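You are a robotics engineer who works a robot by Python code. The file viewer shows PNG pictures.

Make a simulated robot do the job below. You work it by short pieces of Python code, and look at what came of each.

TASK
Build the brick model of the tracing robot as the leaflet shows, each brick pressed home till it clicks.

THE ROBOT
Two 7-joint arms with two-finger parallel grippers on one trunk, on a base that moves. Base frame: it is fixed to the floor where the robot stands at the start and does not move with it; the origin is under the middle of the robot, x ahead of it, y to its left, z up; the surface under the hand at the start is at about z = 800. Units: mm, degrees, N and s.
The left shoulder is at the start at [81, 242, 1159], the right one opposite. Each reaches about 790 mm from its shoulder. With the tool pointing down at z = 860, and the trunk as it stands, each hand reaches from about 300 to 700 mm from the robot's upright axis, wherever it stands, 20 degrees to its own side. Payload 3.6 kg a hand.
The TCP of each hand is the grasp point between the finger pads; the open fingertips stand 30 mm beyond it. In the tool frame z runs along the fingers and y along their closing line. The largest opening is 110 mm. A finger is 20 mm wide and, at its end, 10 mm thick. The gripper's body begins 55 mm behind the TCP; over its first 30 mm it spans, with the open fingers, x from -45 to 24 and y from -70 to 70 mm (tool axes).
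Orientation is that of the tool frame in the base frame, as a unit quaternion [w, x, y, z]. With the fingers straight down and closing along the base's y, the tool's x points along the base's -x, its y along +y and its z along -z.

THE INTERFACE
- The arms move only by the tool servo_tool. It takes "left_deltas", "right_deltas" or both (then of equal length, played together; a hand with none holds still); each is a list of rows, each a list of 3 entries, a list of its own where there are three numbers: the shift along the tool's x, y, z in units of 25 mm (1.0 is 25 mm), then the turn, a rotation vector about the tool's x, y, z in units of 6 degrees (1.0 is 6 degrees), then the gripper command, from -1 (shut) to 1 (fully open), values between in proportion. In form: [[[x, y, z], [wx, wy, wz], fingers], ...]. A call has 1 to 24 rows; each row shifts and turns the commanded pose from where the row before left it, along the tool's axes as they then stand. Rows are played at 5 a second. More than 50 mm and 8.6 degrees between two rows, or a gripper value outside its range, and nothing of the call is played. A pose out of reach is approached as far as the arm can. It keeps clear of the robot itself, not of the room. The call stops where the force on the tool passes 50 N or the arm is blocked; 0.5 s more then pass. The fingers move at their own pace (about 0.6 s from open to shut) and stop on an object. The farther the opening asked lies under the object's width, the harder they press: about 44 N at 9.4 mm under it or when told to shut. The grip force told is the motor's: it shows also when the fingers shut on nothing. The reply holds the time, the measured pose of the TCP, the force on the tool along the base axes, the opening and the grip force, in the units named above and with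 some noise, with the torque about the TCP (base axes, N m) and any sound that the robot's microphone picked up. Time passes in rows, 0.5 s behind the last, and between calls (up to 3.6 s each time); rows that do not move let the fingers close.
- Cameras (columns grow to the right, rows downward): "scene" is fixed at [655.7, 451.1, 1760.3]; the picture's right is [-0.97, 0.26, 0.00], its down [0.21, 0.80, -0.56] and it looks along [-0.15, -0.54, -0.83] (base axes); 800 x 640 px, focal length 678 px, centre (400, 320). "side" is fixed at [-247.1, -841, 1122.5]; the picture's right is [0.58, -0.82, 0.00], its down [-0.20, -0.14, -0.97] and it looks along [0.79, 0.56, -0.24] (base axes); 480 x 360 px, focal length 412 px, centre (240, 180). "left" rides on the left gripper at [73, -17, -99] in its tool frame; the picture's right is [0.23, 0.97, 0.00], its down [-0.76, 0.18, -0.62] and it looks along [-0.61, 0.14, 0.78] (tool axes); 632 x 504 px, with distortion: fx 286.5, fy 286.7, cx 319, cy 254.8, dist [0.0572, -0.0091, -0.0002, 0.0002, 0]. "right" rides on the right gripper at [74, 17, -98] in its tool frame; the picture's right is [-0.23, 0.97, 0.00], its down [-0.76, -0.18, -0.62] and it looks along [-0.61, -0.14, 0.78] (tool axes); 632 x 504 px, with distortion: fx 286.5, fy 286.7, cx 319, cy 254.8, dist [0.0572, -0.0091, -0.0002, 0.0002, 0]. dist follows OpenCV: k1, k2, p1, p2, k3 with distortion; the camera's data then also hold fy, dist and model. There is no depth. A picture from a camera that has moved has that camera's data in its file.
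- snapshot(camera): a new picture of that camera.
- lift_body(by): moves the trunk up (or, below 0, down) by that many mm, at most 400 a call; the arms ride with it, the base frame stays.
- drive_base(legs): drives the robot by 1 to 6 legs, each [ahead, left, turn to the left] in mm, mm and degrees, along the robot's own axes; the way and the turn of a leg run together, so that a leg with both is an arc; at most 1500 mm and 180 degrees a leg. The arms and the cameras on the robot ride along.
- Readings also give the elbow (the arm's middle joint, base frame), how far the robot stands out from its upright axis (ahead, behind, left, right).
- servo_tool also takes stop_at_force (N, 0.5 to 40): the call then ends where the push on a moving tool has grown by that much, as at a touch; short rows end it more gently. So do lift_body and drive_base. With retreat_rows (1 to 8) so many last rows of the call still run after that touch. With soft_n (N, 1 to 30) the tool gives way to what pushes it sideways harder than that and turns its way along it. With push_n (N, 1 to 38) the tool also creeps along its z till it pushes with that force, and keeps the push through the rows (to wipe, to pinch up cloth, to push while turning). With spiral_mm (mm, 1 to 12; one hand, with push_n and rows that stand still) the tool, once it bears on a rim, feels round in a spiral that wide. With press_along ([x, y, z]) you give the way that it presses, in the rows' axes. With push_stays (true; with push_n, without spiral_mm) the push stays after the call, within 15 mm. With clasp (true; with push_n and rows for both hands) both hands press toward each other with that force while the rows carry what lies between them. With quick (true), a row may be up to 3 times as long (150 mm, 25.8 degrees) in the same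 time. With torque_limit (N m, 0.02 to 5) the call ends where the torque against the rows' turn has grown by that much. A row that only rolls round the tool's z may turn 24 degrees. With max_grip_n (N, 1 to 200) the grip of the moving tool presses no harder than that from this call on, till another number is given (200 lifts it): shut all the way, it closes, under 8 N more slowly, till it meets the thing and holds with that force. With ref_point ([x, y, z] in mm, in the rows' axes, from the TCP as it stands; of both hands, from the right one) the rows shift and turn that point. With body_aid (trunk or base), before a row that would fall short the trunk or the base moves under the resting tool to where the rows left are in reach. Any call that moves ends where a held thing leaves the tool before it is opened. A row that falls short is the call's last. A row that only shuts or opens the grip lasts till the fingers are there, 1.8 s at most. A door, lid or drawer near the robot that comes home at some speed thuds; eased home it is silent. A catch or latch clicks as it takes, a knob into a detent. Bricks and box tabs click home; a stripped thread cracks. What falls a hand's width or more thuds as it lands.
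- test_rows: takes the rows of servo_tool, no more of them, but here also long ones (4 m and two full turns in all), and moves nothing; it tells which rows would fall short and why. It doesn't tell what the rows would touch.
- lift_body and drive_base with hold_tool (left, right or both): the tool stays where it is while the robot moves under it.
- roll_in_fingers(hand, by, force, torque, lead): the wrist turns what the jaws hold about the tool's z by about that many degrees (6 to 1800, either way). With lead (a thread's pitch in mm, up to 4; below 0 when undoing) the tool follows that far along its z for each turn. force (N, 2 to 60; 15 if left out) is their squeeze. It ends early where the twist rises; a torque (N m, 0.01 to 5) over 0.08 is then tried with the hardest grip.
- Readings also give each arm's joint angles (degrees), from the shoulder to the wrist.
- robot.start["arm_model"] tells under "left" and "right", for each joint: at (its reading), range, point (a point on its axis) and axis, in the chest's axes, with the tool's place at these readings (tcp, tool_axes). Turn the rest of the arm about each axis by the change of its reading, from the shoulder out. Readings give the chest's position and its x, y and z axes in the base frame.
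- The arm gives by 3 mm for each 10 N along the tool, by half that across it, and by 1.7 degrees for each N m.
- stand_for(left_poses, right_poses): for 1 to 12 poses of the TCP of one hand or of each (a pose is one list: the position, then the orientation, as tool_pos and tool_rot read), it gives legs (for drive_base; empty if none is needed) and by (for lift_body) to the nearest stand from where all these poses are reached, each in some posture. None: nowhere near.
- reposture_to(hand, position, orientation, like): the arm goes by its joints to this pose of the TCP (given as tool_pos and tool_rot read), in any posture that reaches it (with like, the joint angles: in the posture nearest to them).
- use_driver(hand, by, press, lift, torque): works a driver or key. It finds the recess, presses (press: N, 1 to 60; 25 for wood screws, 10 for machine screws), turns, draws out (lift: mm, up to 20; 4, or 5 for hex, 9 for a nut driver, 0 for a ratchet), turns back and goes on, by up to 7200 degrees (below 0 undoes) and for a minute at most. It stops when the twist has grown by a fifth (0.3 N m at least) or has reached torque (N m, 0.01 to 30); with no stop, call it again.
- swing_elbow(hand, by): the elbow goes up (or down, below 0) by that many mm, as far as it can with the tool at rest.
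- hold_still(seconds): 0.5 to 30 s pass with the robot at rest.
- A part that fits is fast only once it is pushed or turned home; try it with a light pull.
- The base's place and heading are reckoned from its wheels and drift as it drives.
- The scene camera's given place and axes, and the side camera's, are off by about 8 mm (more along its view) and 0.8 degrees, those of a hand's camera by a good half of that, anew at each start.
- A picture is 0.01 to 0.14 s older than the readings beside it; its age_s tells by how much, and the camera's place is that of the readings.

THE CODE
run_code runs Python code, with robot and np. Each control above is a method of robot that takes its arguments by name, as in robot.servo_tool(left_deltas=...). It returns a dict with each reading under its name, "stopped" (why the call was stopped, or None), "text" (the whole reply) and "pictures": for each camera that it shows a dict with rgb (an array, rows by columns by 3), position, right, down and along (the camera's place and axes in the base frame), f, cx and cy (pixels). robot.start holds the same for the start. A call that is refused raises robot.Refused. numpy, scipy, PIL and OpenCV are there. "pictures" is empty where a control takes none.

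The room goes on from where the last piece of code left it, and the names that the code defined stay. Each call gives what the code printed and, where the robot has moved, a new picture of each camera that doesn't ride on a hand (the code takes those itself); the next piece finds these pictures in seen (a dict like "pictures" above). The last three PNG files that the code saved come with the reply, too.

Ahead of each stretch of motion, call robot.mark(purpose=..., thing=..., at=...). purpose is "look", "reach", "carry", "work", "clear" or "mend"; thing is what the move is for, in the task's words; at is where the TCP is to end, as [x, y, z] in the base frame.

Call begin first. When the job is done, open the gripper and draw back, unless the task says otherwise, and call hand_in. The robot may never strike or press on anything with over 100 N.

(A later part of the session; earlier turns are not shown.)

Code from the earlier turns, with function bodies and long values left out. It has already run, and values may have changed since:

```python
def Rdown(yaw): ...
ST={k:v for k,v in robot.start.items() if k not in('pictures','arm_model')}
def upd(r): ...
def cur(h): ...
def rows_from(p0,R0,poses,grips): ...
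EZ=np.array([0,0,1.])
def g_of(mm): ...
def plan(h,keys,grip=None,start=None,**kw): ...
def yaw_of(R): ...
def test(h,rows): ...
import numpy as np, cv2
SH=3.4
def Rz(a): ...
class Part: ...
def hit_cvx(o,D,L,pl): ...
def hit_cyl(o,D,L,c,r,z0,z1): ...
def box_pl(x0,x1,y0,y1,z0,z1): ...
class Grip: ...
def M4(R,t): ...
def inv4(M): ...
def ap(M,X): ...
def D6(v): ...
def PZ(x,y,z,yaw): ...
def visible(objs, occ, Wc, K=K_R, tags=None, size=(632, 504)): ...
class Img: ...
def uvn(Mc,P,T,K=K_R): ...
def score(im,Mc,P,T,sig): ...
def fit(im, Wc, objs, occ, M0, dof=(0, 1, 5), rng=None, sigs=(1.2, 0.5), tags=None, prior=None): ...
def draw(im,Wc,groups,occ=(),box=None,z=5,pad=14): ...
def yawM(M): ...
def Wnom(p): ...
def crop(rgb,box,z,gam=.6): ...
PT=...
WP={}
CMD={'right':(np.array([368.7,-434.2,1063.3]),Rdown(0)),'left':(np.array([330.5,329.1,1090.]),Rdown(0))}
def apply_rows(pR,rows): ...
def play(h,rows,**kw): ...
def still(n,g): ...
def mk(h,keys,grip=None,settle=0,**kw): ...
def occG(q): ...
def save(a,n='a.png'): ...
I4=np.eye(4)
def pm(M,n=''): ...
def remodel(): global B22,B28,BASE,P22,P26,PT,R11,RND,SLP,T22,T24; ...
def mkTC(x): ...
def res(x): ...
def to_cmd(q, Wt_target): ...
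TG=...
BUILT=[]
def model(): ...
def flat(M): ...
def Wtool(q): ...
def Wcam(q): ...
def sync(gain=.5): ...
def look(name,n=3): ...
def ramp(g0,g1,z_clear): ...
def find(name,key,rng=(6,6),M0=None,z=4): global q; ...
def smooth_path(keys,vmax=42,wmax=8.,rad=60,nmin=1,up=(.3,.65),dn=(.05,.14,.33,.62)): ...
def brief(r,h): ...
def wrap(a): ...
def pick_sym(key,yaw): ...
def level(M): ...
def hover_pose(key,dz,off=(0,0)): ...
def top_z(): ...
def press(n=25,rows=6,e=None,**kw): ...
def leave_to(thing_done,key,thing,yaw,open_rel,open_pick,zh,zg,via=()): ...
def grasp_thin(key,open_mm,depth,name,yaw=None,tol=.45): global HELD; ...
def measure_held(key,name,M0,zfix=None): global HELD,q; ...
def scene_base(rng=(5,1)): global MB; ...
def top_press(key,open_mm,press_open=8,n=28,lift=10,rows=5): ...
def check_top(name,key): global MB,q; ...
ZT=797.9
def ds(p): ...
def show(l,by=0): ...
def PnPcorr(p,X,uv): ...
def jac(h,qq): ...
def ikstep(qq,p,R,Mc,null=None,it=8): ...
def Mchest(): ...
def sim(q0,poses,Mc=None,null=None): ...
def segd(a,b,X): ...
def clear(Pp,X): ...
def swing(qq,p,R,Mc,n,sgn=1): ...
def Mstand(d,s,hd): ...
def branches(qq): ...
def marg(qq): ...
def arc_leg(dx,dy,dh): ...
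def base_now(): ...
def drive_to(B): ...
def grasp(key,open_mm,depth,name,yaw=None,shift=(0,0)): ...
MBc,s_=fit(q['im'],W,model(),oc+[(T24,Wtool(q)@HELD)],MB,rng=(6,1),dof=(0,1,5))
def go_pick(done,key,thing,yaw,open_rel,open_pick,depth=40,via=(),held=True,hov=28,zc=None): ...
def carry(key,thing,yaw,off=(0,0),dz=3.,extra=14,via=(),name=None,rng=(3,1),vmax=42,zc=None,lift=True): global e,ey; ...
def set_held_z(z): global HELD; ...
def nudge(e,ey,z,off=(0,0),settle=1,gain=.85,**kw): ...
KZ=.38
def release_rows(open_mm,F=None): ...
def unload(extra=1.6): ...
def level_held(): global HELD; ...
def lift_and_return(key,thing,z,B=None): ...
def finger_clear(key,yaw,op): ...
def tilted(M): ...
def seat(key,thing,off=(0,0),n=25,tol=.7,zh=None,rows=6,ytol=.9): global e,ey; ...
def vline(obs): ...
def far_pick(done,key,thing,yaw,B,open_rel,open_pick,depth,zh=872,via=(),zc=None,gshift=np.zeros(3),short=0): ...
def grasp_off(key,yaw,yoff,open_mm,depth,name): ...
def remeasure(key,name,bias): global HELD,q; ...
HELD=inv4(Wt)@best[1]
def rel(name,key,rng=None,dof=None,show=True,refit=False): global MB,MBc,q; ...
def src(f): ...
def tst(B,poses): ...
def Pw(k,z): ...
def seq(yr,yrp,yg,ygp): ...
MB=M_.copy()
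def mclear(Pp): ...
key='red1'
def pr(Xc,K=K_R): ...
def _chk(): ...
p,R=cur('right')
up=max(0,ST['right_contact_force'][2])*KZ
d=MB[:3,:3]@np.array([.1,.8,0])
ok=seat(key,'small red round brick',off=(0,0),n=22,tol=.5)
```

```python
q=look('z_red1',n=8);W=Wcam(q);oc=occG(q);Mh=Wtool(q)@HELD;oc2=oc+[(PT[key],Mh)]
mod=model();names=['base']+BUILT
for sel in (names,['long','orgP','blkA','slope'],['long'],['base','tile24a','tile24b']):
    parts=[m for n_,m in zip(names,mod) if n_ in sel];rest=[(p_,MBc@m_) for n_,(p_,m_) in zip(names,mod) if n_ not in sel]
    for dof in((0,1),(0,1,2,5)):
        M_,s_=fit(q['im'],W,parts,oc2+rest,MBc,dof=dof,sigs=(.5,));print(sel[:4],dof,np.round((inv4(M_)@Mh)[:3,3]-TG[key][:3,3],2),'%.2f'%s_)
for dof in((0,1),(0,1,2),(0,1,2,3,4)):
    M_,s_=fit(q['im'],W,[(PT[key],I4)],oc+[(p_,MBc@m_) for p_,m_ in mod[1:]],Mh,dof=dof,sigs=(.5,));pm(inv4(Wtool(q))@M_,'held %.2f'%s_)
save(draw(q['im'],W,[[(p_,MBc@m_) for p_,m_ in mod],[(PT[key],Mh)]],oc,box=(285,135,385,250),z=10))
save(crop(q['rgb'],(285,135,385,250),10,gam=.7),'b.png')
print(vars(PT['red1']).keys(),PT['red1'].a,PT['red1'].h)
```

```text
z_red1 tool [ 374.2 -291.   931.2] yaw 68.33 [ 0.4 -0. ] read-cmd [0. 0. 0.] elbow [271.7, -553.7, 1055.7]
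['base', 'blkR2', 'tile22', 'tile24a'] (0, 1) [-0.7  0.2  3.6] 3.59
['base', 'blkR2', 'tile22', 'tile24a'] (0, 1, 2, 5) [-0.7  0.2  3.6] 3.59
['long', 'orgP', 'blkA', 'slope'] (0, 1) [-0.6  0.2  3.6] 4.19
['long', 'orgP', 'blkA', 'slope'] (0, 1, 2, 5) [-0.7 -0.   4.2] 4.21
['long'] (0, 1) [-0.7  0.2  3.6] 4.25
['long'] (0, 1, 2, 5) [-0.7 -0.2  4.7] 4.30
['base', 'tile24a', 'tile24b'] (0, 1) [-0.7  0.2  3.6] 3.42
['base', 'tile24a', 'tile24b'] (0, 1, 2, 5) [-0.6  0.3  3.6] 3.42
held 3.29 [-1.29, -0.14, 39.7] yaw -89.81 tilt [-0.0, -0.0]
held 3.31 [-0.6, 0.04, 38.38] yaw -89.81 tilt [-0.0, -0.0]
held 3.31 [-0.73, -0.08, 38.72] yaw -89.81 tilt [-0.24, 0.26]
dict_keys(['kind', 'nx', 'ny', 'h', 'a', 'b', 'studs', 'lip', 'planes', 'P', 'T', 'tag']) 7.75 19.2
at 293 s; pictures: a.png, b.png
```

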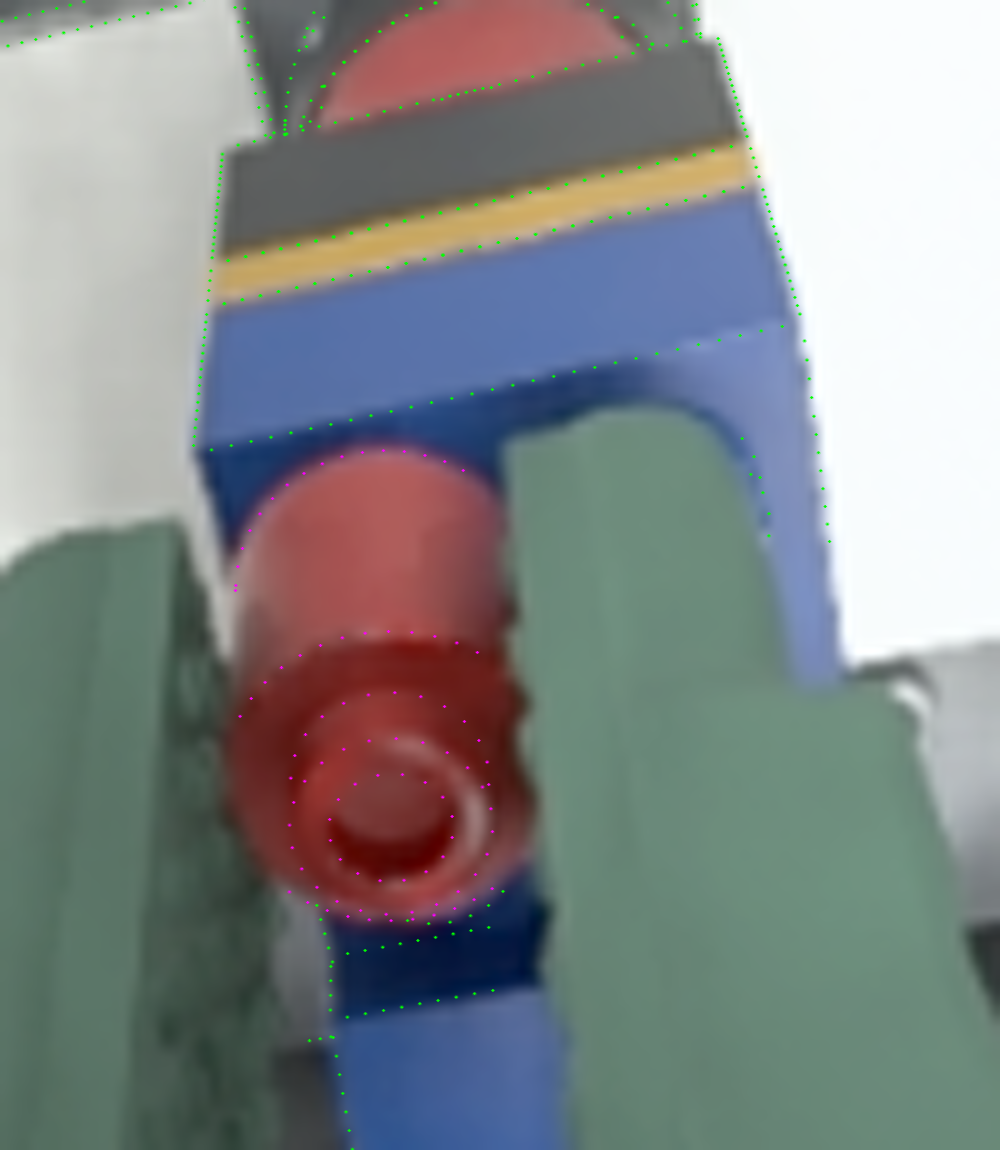

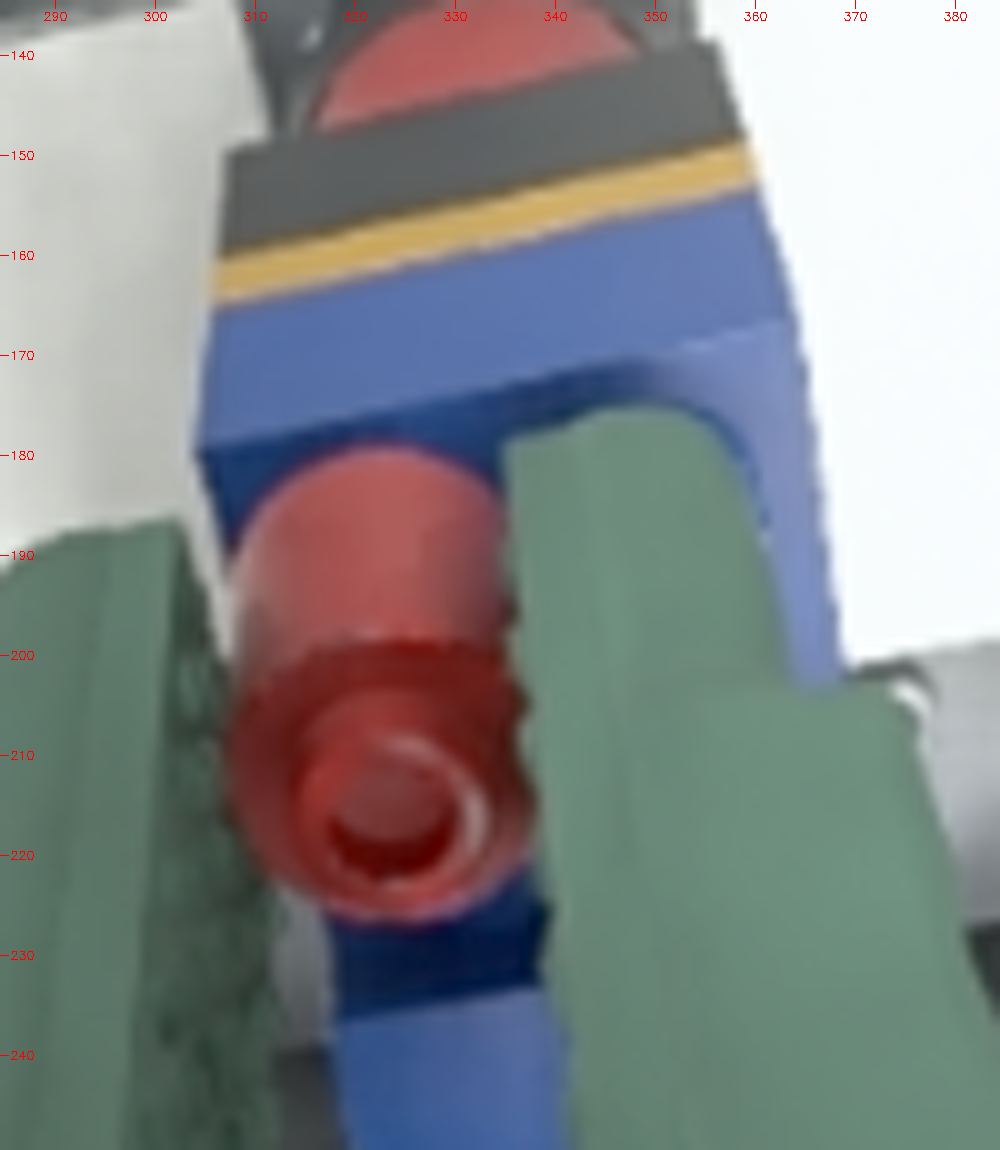

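```python
robot.mark(purpose='mend',thing='small red round brick',at=[float(x) for x in hover_pose(key,-SH)[0]])
set_held_z(39.4);HELD[1,3]=-.1
p,R=cur('right');up=max(0,ST['right_contact_force'][2])*KZ;CMD['right']=(p-EZ*up,R)
d=MB[:3,:3]@np.array([.75,-.1,0])
r=play('right',rows_from(*CMD['right'],[(p+EZ*1.,R),(p+EZ*1.+d,R)],[-1,-1])+still(1,-1))
e,ey=rel('u_red1',key,show=False);print(ST['right_contact_force'])
if np.hypot(e[0]-.1,e[1])<.5:
    robot.mark(purpose='work',thing='small red round brick',at=[float(x) for x in hover_pose(key,-SH)[0]])
    r=press(22,6);e,ey=rel('s_red1',key,refit=True)
```

```text
t=294.2 right p=[ 375.5 -292.5  931.8] yaw=68.4 F=[-0.4, -0.5, 0.1] T=[0.03, -0.01, 0.0] open=14.1 gf=43.8 stopped=None []
u_red1 tool [ 375.5 -292.5  931.8] yaw 68.38 [-0.1  0.1] read-cmd [ 0.6 -1.1 -0.4] elbow [274.3, -554.9, 1058.5]
   base [ 388.9 -235.9  797.8] -21.85 [0.02, 0.26] sc 3.62 3.63 | held off [0.88, -0.64, 4.69] yaw 0.04 (6d-4d [-0.08, -0.21, 0.13] )
[-0.4, -0.5, 0.1]
at 294 s; pictures: scene, side
```

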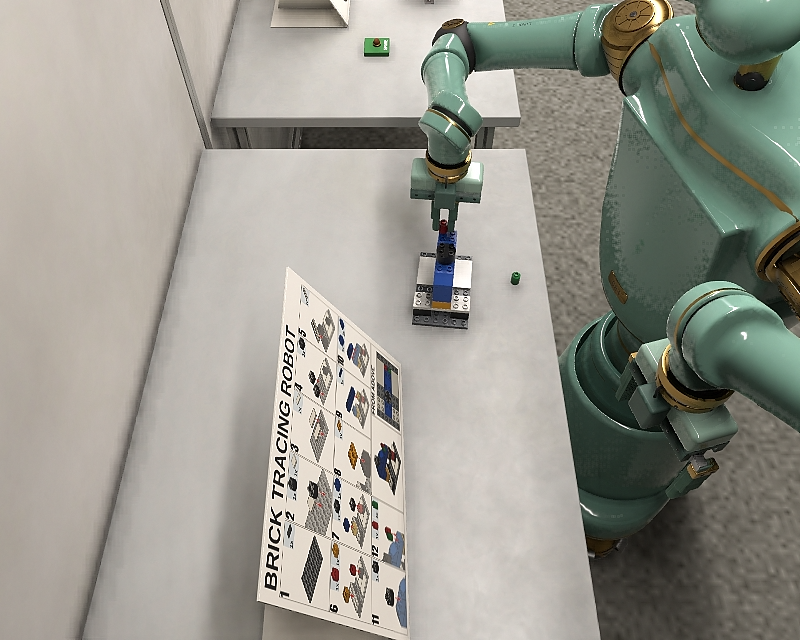

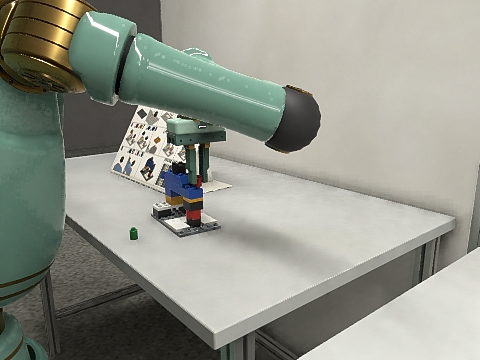

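```python
for i in range(4):
    r=nudge(e,0,max(e[2],4.6) if e[2]<5.4 else 4.9,(.1,.1),gain=.45);e,ey=rel('u_red1',key,show=False)
    if np.hypot(e[0]-.1,e[1]-.1)<.45: 
        robot.mark(purpose='work',thing='small red round brick',at=[float(x) for x in hover_pose(key,-SH)[0]])
        r=press(22,6);e,ey=rel('s_red1',key,refit=True);break
```

```text
t=294.6 right p=[ 375.6 -289.7  931.2] yaw=68.4 F=[-0.3, 0.3, -0.8] T=[0.0, -0.01, 0.0] open=14.1 gf=44.0 stopped=None []
u_red1 tool [ 375.6 -289.7  931.2] yaw 68.38 [-0.1  0.1] read-cmd [ 0.9  1.2 -1. ] elbow [275.3, -555.4, 1054.8]
   base [ 389.4 -234.3  797.3] -21.86 [0.06, 0.26] sc 3.55 3.56 | held off [0.03, 0.29, 4.54] yaw 0.05 (6d-4d [-0.13, -0.24, 0.21] )
t=296.0 right p=[ 374.7 -290.8  926. ] yaw=68.4 F=[0.1, -2.9, 23.2] T=[-0.11, 0.08, -0.03] open=14.1 gf=44.3 stopped=None ['heard: click']
s_red1 tool [ 374.7 -290.8  926. ] yaw 68.40 [0.3 0.1] read-cmd [0. 0. 0.] elbow [270.3, -556.8, 1053.1]
   base [ 388.9 -235.1  797.1] -21.78 [-0.09, 0.21] sc 3.61 3.62 | held off [-0.02, 0.03, -0.27] yaw -0.02 (6d-4d [-0.01, -0.06, 0.02] )
   held moved 3.20 [0.04, 0.03, 0.0] yaw -0.00 tilt [-0.0, 0.0]
at 296 s; pictures: scene, side, a.png
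```

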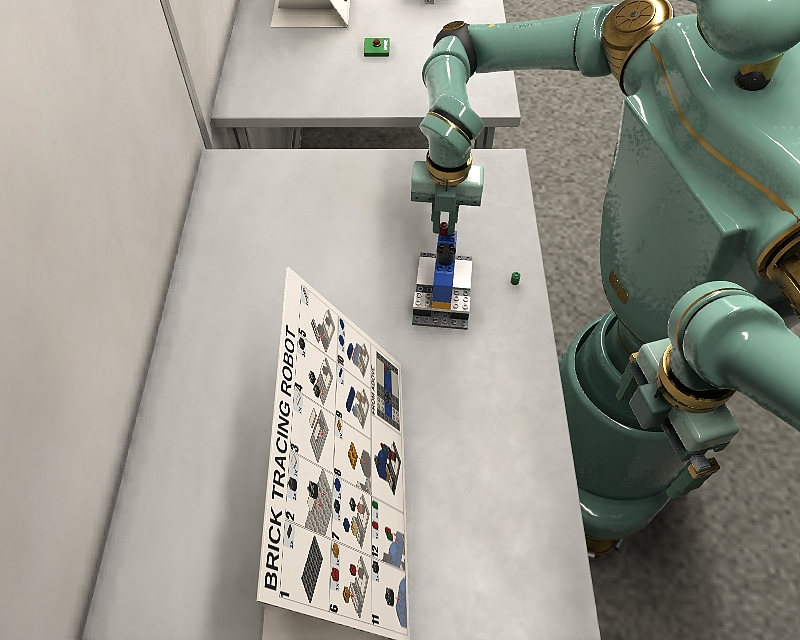

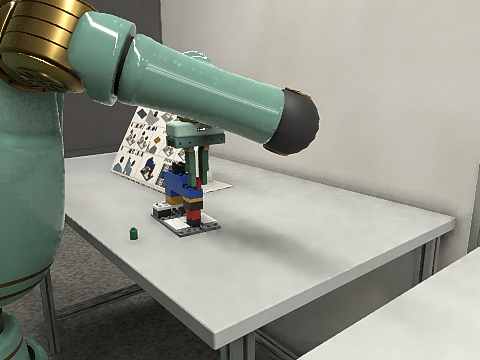

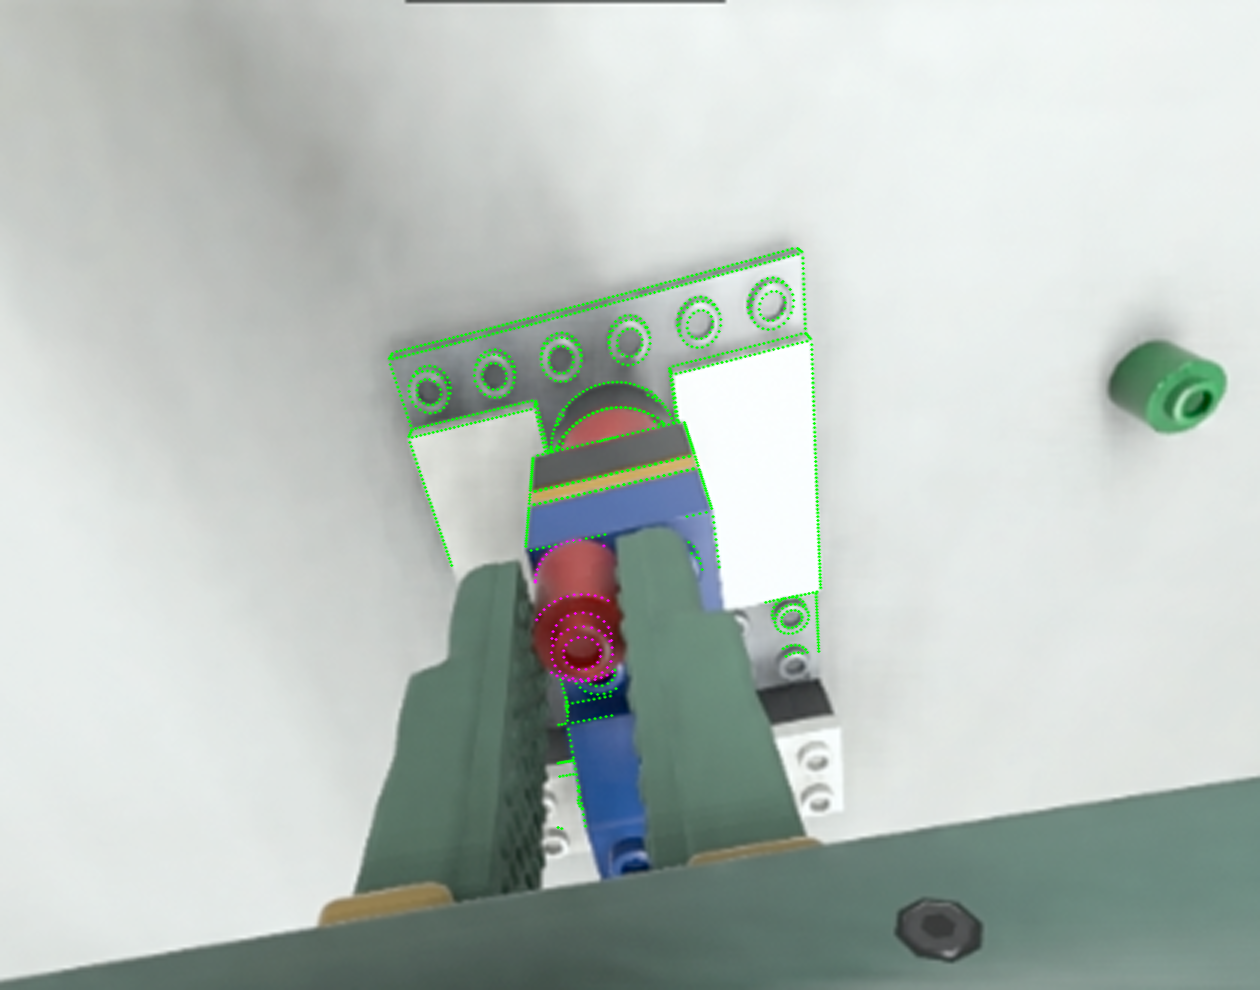

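```python
BUILT.append('red1');MB[2,3]=ZT
M0=WP['green'].copy();M0[2,3]=ZT
Mg_,s_=fit(q['im'],Wcam(q),[(PT['green'],I4)],occG(q),M0,rng=(5,0),dof=(0,1));pm(Mg_,'green %.2f'%s_)
if s_>2.5: WP['green']=Mg_
key='green'
r=go_pick('small red round brick',key,'small green round brick',62,25,36,depth=39,hov=26,zc=957)
if r is not None: find('green_h',key,rng=(6,0),z=5)
```

```text
green 4.17 [259.1, -219.61, 797.9] yaw -0.40 tilt [0.0, 0.0]
14 rows: every row is in reach
t=297.0 right p=[ 375.8 -290.8  927.2] yaw=68.4 F=[-0.3, -0.1, -0.2] T=[-0.01, -0.01, -0.04] open=25.0 gf=0.1 stopped=None []
t=299.3 right p=[ 258.3 -219.9  865.3] yaw=62.0 F=[0.0, -0.8, 0.5] T=[0.01, -0.02, 0.03] open=36.4 gf=0.0 stopped=None []
green_h tool [ 258.3 -219.9  865.3] yaw 61.96 [-0.6  0.1] read-cmd [-0.2 -0.1  0.5] elbow [287.4, -504.7, 1007.0]
green 3.59 [259.5, -218.05, 797.9] yaw -0.40 tilt [0.0, 0.0]
  free z 3.64 [260.23, -217.14, 795.73] yaw 4.94 tilt [0.0, 0.0]
at 299 s; pictures: scene, side, a.png
```

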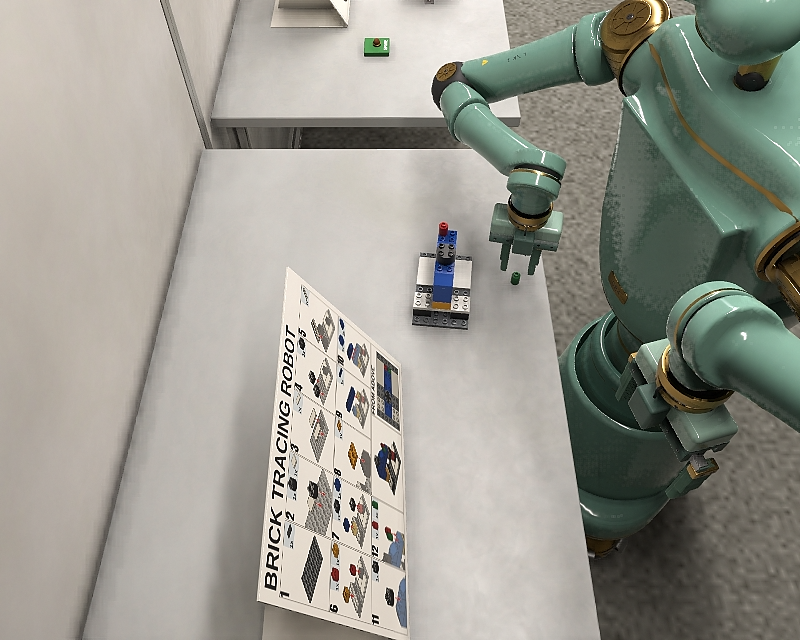

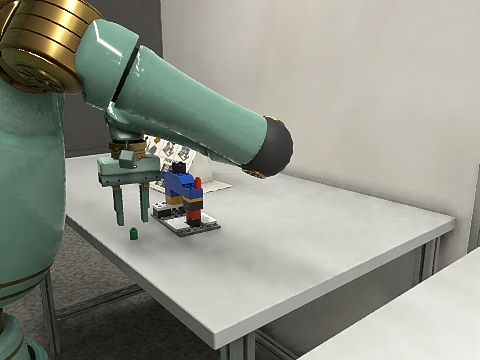

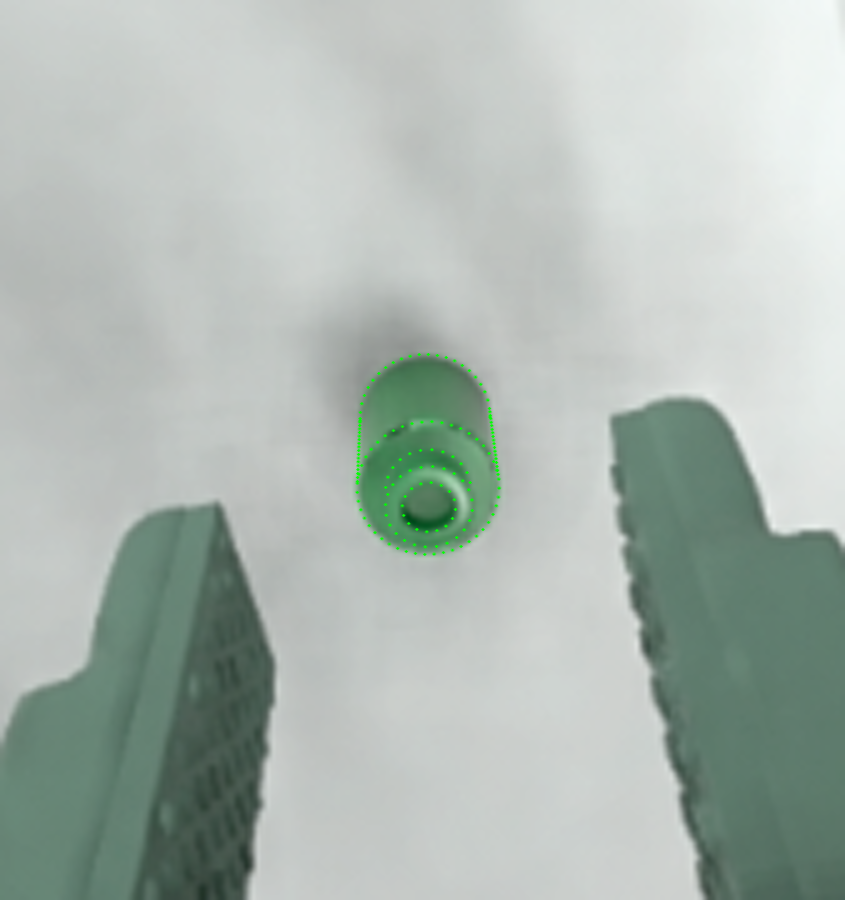

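```python
pg_=np.r_[WP[key][:2,3],ZT+39.5];pt_=(MB@TG[key])[:3,3]
res_={}
for yp in(-22,158):
    ks=[(pg_,Rdown(62)),(pg_+EZ*85,Rdown(62)),(np.r_[(pg_[:2]+pt_[:2])/2,955],Rdown((62+yp)/2)),(pt_+EZ*66,Rdown(yp)),(pt_+EZ*40,Rdown(yp))]
    res_[yp]=robot.test_rows(right_deltas=rows_from(*CMD['right'],ks,[0]*5))['text'];print(yp,res_[yp])
    o_=sim(np.array(ST['right_joint angles']),smooth_path([CMD['right']]+ks,rad=10));print(np.round(o_[-1][0]),np.round(o_[-1][1][3]),min(round(mclear(x[1])) for x in o_))
if 'every row' in res_[-22]:
    WP[key]=PZ(*WP[key][:3,3],62-90)
    grasp(key,30,39.5,'green_g',yaw=62,shift=-2.2*np.array([np.cos(np.radians(62)),np.sin(np.radians(62))]));pm(HELD,'HELD')
```

```text
-22 every row is in reach
[  87.   47.  -84.  128.  118. -113.  139.] [ 283. -563. 1109.] 156
158 every row is in reach
[  58.   38.  -50.  128.  138. -158.  -15.] [ 261. -528.  998.] 156
t=301.0 right p=[ 260.5 -220.3  837.6] yaw=61.8 F=[0.2, -0.5, 0.1] T=[0.0, 0.02, 0.02] open=14.1 gf=43.7 stopped=None []
green_g tool [ 260.5 -220.3  837.6] yaw 61.91 [ 0.1 -0.1] read-cmd [ 2.  -0.3  0.2] elbow [266.5, -503.7, 985.5]
HELD z fixed 3.22 [-2.26, -0.27, 39.7] yaw -90.09 tilt [0.03, -0.12]
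HELD z free 3.23 [-2.66, -0.32, 40.39] yaw -90.09 tilt [0.03, -0.12]
HELD [-2.66, -0.32, 40.39] yaw -90.09 tilt [0.03, -0.12]
at 301 s; pictures: scene, side, a.png
```

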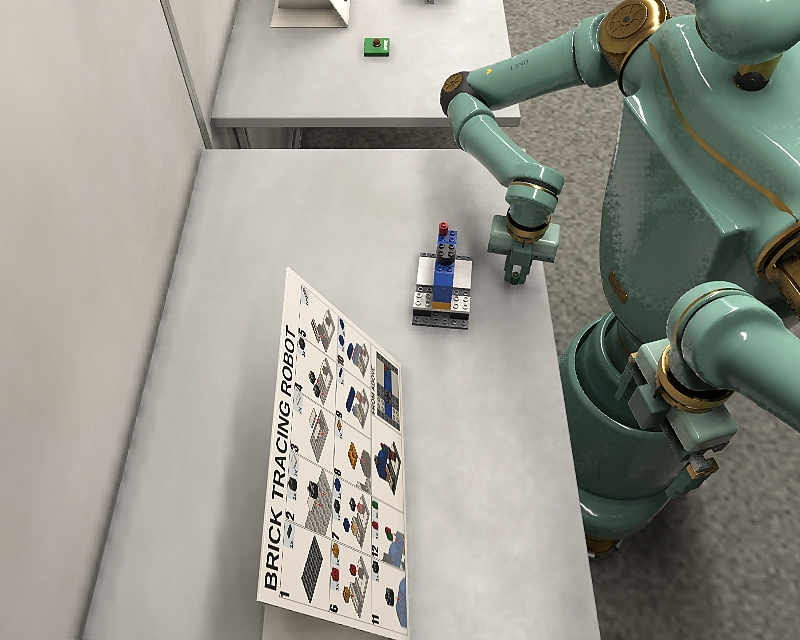

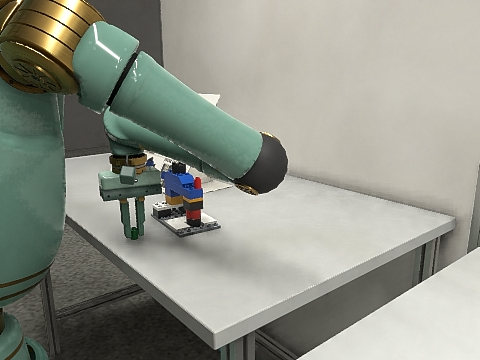

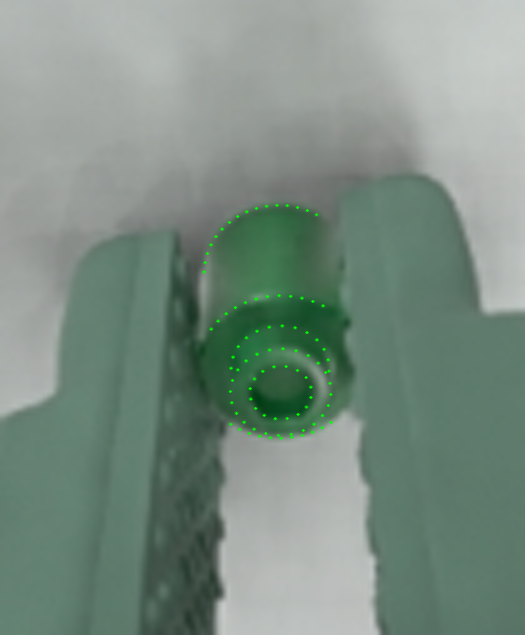

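```python
set_held_z(39.0);level_held();HELD[1,3]=-.15;pm(HELD,'HELD');sync(.5)
r=carry(key,'small green round brick',-22,off=(-3.5,0),dz=3,zc=950)
```

```text
HELD [-1.87, -0.15, 39.0] yaw -90.09 tilt [0.0, 0.0]
[ 355.6 -281.6  933.7] -21.9 19 rows: every row is in reach
t=304.9 right p=[ 356.2 -281.6  933.4] yaw=-21.6 F=[-0.3, -0.6, -0.4] T=[0.01, 0.0, 0.05] open=14.1 gf=43.9 stopped=None []
p_green tool [ 356.2 -281.6  933.4] yaw -21.54 [-0.2 -0.1] read-cmd [ 0.3  0.  -0.2] elbow [288.1, -561.6, 1117.1]
   base [ 390.  -235.6  798.2] -21.53 [0.12, 0.28] sc 3.27 3.31 | held off [-4.72, 0.13, 6.2] yaw 0.06 (6d-4d [-0.25, -0.28, 0.18] )
   held moved 2.79 [-0.35, 0.13, 0.0] yaw 0.00 tilt [0.0, -0.0]
at 305 s; pictures: scene, side, a.png
```

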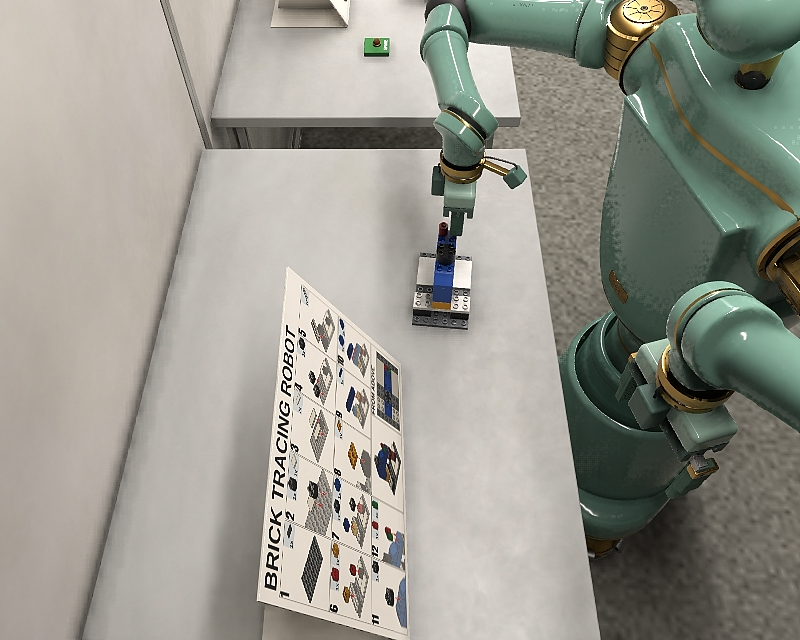

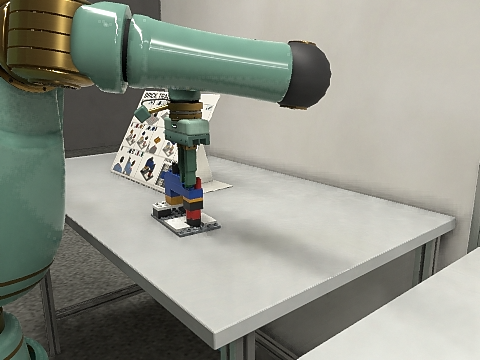

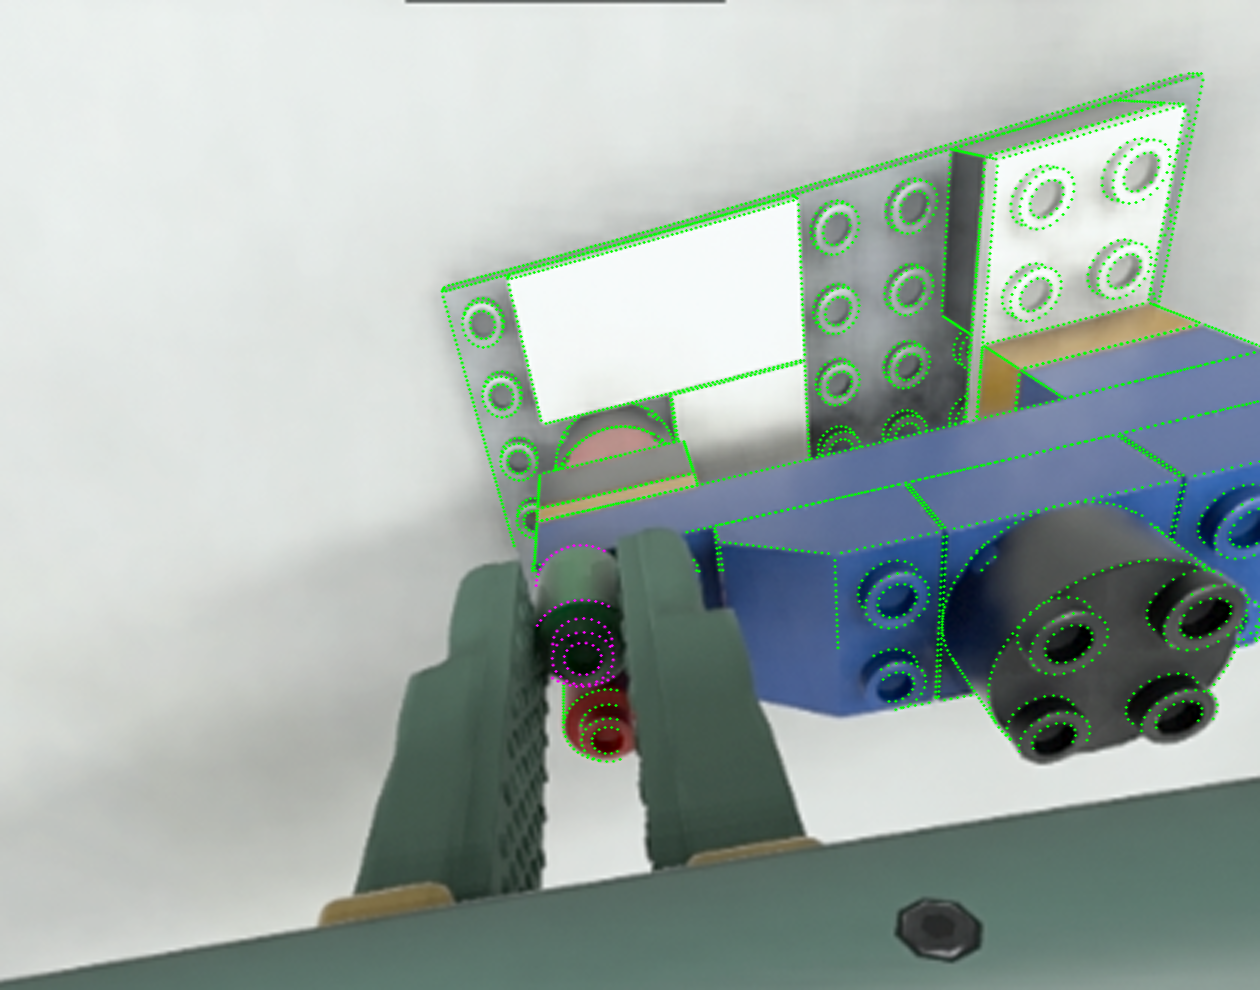

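```python
W6=.8
robot.mark(purpose='work',thing='small green round brick',at=[float(x) for x in hover_pose(key,-SH)[0]])
for i in range(5):
    d_=np.hypot(e[0],e[1])
    r=nudge(e,0,e[2] if 4.4<e[2]<5.5 else 5.2,(-.1,0),gain=.88 if d_>1.6 else .5);e,ey=rel('n_green',key,show=False)
    if np.hypot(e[0]+.05,e[1])<.45: 
        r=press(22,6);e,ey=rel('s_green',key,refit=True);break
```

```text
t=305.7 right p=[ 358.  -282.1  933.4] yaw=-21.6 F=[-0.4, 0.5, -0.1] T=[0.0, 0.01, 0.01] open=14.1 gf=44.2 stopped=None []
n_green tool [ 358.  -282.1  933.4] yaw -21.55 [-0.2 -0. ] read-cmd [-1.7  1.1  0.8] elbow [288.1, -561.6, 1117.1]
   base [ 389.  -234.7  798.1] -21.54 [0.11, 0.23] sc 3.33 3.35 | held off [-1.67, -0.13, 6.36] yaw 0.09 (6d-4d [-0.27, -0.23, 0.22] )
t=306.4 right p=[ 360.  -282.5  931.3] yaw=-21.6 F=[-0.4, -0.6, 0.3] T=[0.01, 0.01, -0.04] open=14.1 gf=44.2 stopped=None []
n_green tool [ 360.  -282.5  931.3] yaw -21.61 [-0.3 -0.1] read-cmd [-1.   1.1 -0.1] elbow [285.1, -563.3, 1117.2]
   base [ 389.  -235.   797.4] -21.58 [0.16, 0.28] sc 3.30 3.35 | held off [0.25, 0.4, 4.94] yaw 0.06 (6d-4d [-0.31, -0.34, 0.29] )
t=307.0 right p=[ 359.6 -282.1  931. ] yaw=-21.6 F=[0.3, 0.5, -0.3] T=[-0.02, 0.02, 0.0] open=14.1 gf=43.9 stopped=None []
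n_green tool [ 359.6 -282.1  931. ] yaw -21.60 [-0.2 -0.1] read-cmd [-1.1  1.6 -0.4] elbow [283.9, -562.4, 1116.6]
   base [ 389.1 -234.8  797.5] -21.60 [0.1, 0.25] sc 3.33 3.36 | held off [-0.22, 0.56, 4.59] yaw 0.09 (6d-4d [-0.23, -0.24, 0.21] )
t=307.6 right p=[ 361.1 -282.6  931.5] yaw=-21.6 F=[-0.2, 0.2, 0.4] T=[0.03, -0.02, 0.02] open=14.1 gf=44.1 stopped=None []
n_green tool [ 361.1 -282.6  931.5] yaw -21.51 [-0.2 -0.1] read-cmd [0.4 1.4 0.1] elbow [285.4, -562.2, 1114.4]
   base [ 390.5 -234.5  798.5] -21.52 [0.11, 0.26] sc 3.33 3.36 | held off [0.09, -0.16, 4.06] yaw 0.10 (6d-4d [-0.22, -0.23, 0.19] )
t=309.2 right p=[ 361.3 -282.9  925.8] yaw=-21.6 F=[-0.8, -2.7, 20.3] T=[-0.04, 0.05, -0.01] open=14.1 gf=43.4 stopped=None ['heard: click']
s_green tool [ 361.3 -282.9  925.8] yaw -21.56 [ 0.1 -0.1] read-cmd [0. 0. 0.] elbow [282.6, -561.9, 1111.0]
   base [ 391.  -234.9  797.6] -21.64 [-0.06, 0.26] sc 3.32 3.33 | held off [0.29, -0.03, -0.55] yaw 0.16 (6d-4d [-0.01, -0.09, 0.01] )
   held moved 2.90 [-0.04, 0.03, 0.0] yaw -0.00 tilt [-0.0, -0.0]
at 309 s; pictures: scene, side, a.png
```

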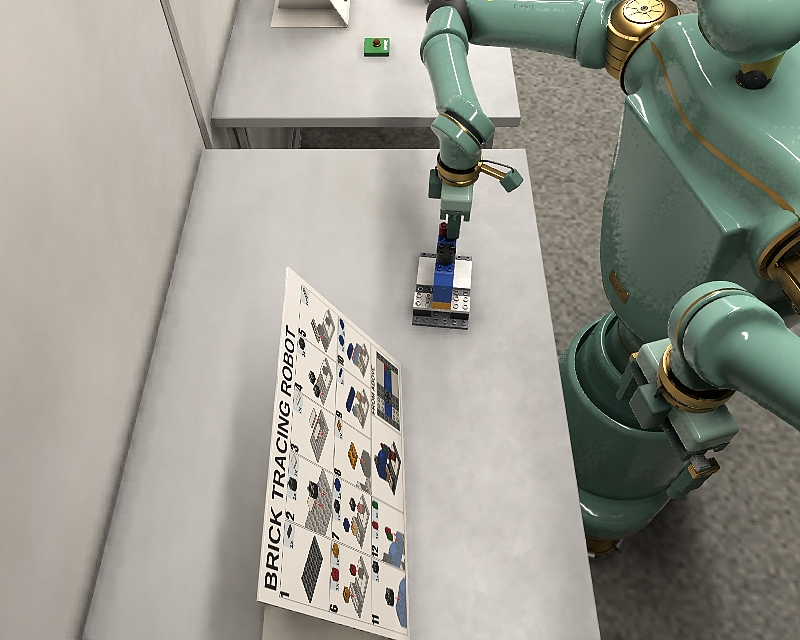

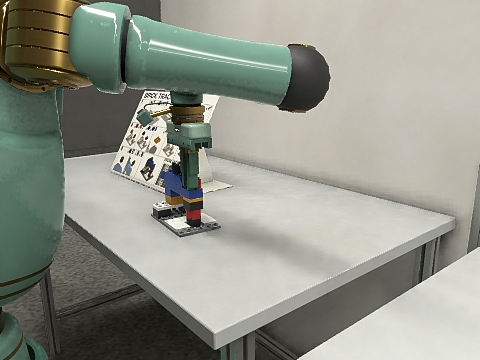

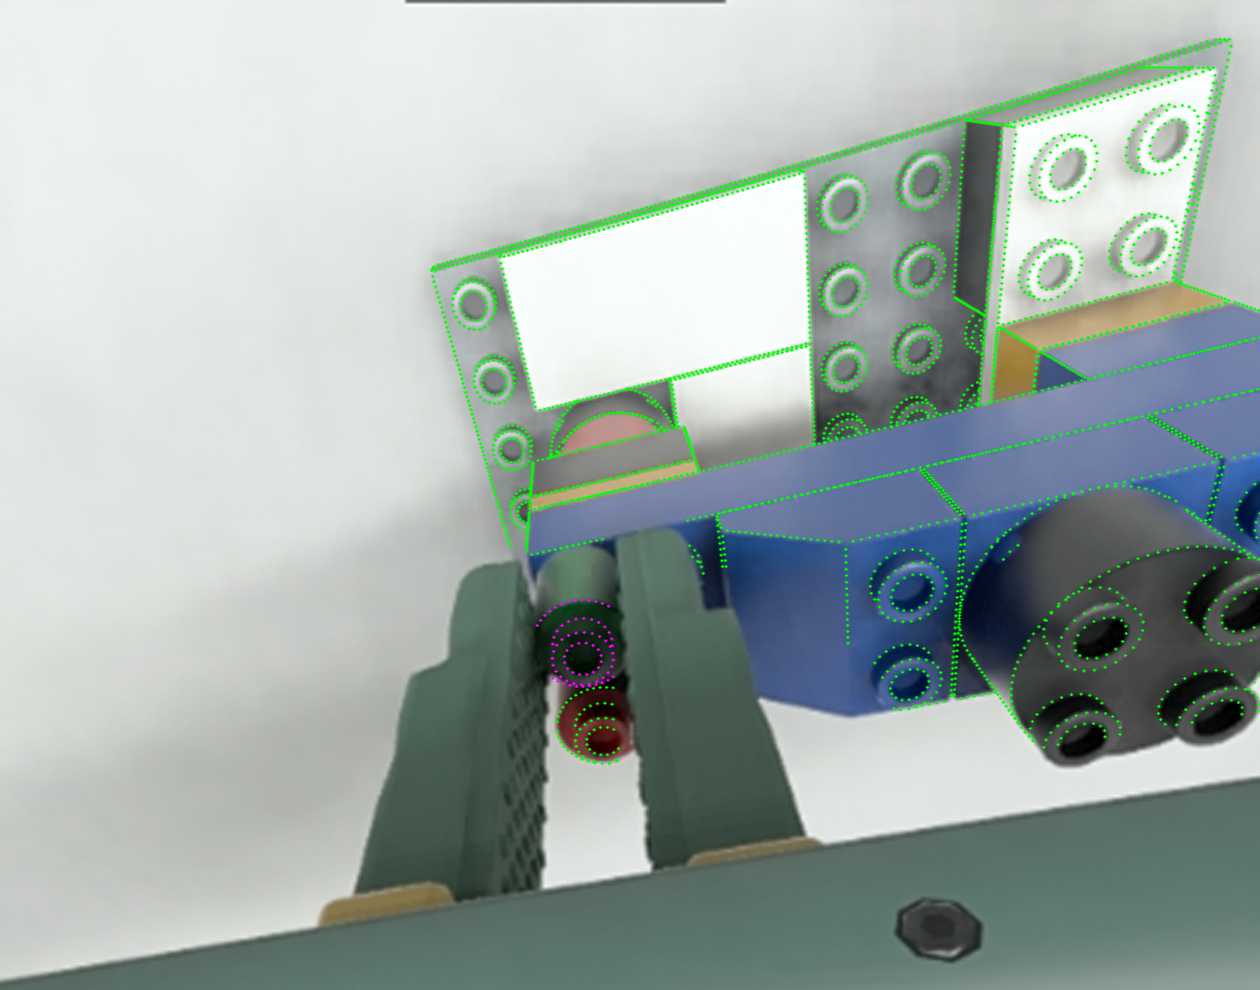

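```python
BUILT.append('green');MB[2,3]=ZT
p,R=cur('right');rr,st=release_rows(23)
tgt=np.array([340,-410,1040.])
rows=plan('right',[(p+EZ*55,R),(tgt,R)],ramp(g_of(23),1.,p[2]+45),start=st,rad=20);rows+=still(1,1.)
t=test('right',rr+rows);print(t)
if 'every row' in t:
    robot.mark(purpose='clear',thing='finished brick model',at=[float(x) for x in tgt])
    r=play('right',rr);r=play('right',rows)
    q=look('final',n=6);W=Wcam(q);oc=occG(q)
    M_,s_=fit(q['im'],W,model(),oc,MB,rng=(4,1),dof=(0,1,2,5));M_,s_=fit(q['im'],W,model(),oc,M_,dof=range(6),sigs=(.5,));pm(M_,'model %.2f'%s_)
    save(draw(q['im'],W,[[(p_,M_@m_) for p_,m_ in model()]],oc,z=5,pad=25))
    save(crop(q['rgb'],(300,60,632,330),4,gam=.8),'b.png')
```

```text
13 rows: every row is in reach
t=310.4 right p=[ 361.7 -282.6  926.1] yaw=-21.6 F=[-0.1, -0.4, -0.7] T=[-0.01, -0.02, 0.02] open=23.2 gf=0.1 stopped=None []
t=312.5 right p=[ 338.1 -409.4 1041.4] yaw=-21.8 F=[0.4, 0.4, -1.0] T=[-0.02, 0.02, 0.0] open=110.1 gf=0.0 stopped=None []
final tool [ 338.1 -409.4 1041.4] yaw -21.81 [-0.1  0.2] read-cmd [-1.9  0.6  1.4] elbow [174.8, -642.0, 1178.5]
model 3.51 [389.68, -234.68, 798.07] yaw -21.63 tilt [0.03, 0.28]
at 313 s; pictures: scene, side, a.png, b.png
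```

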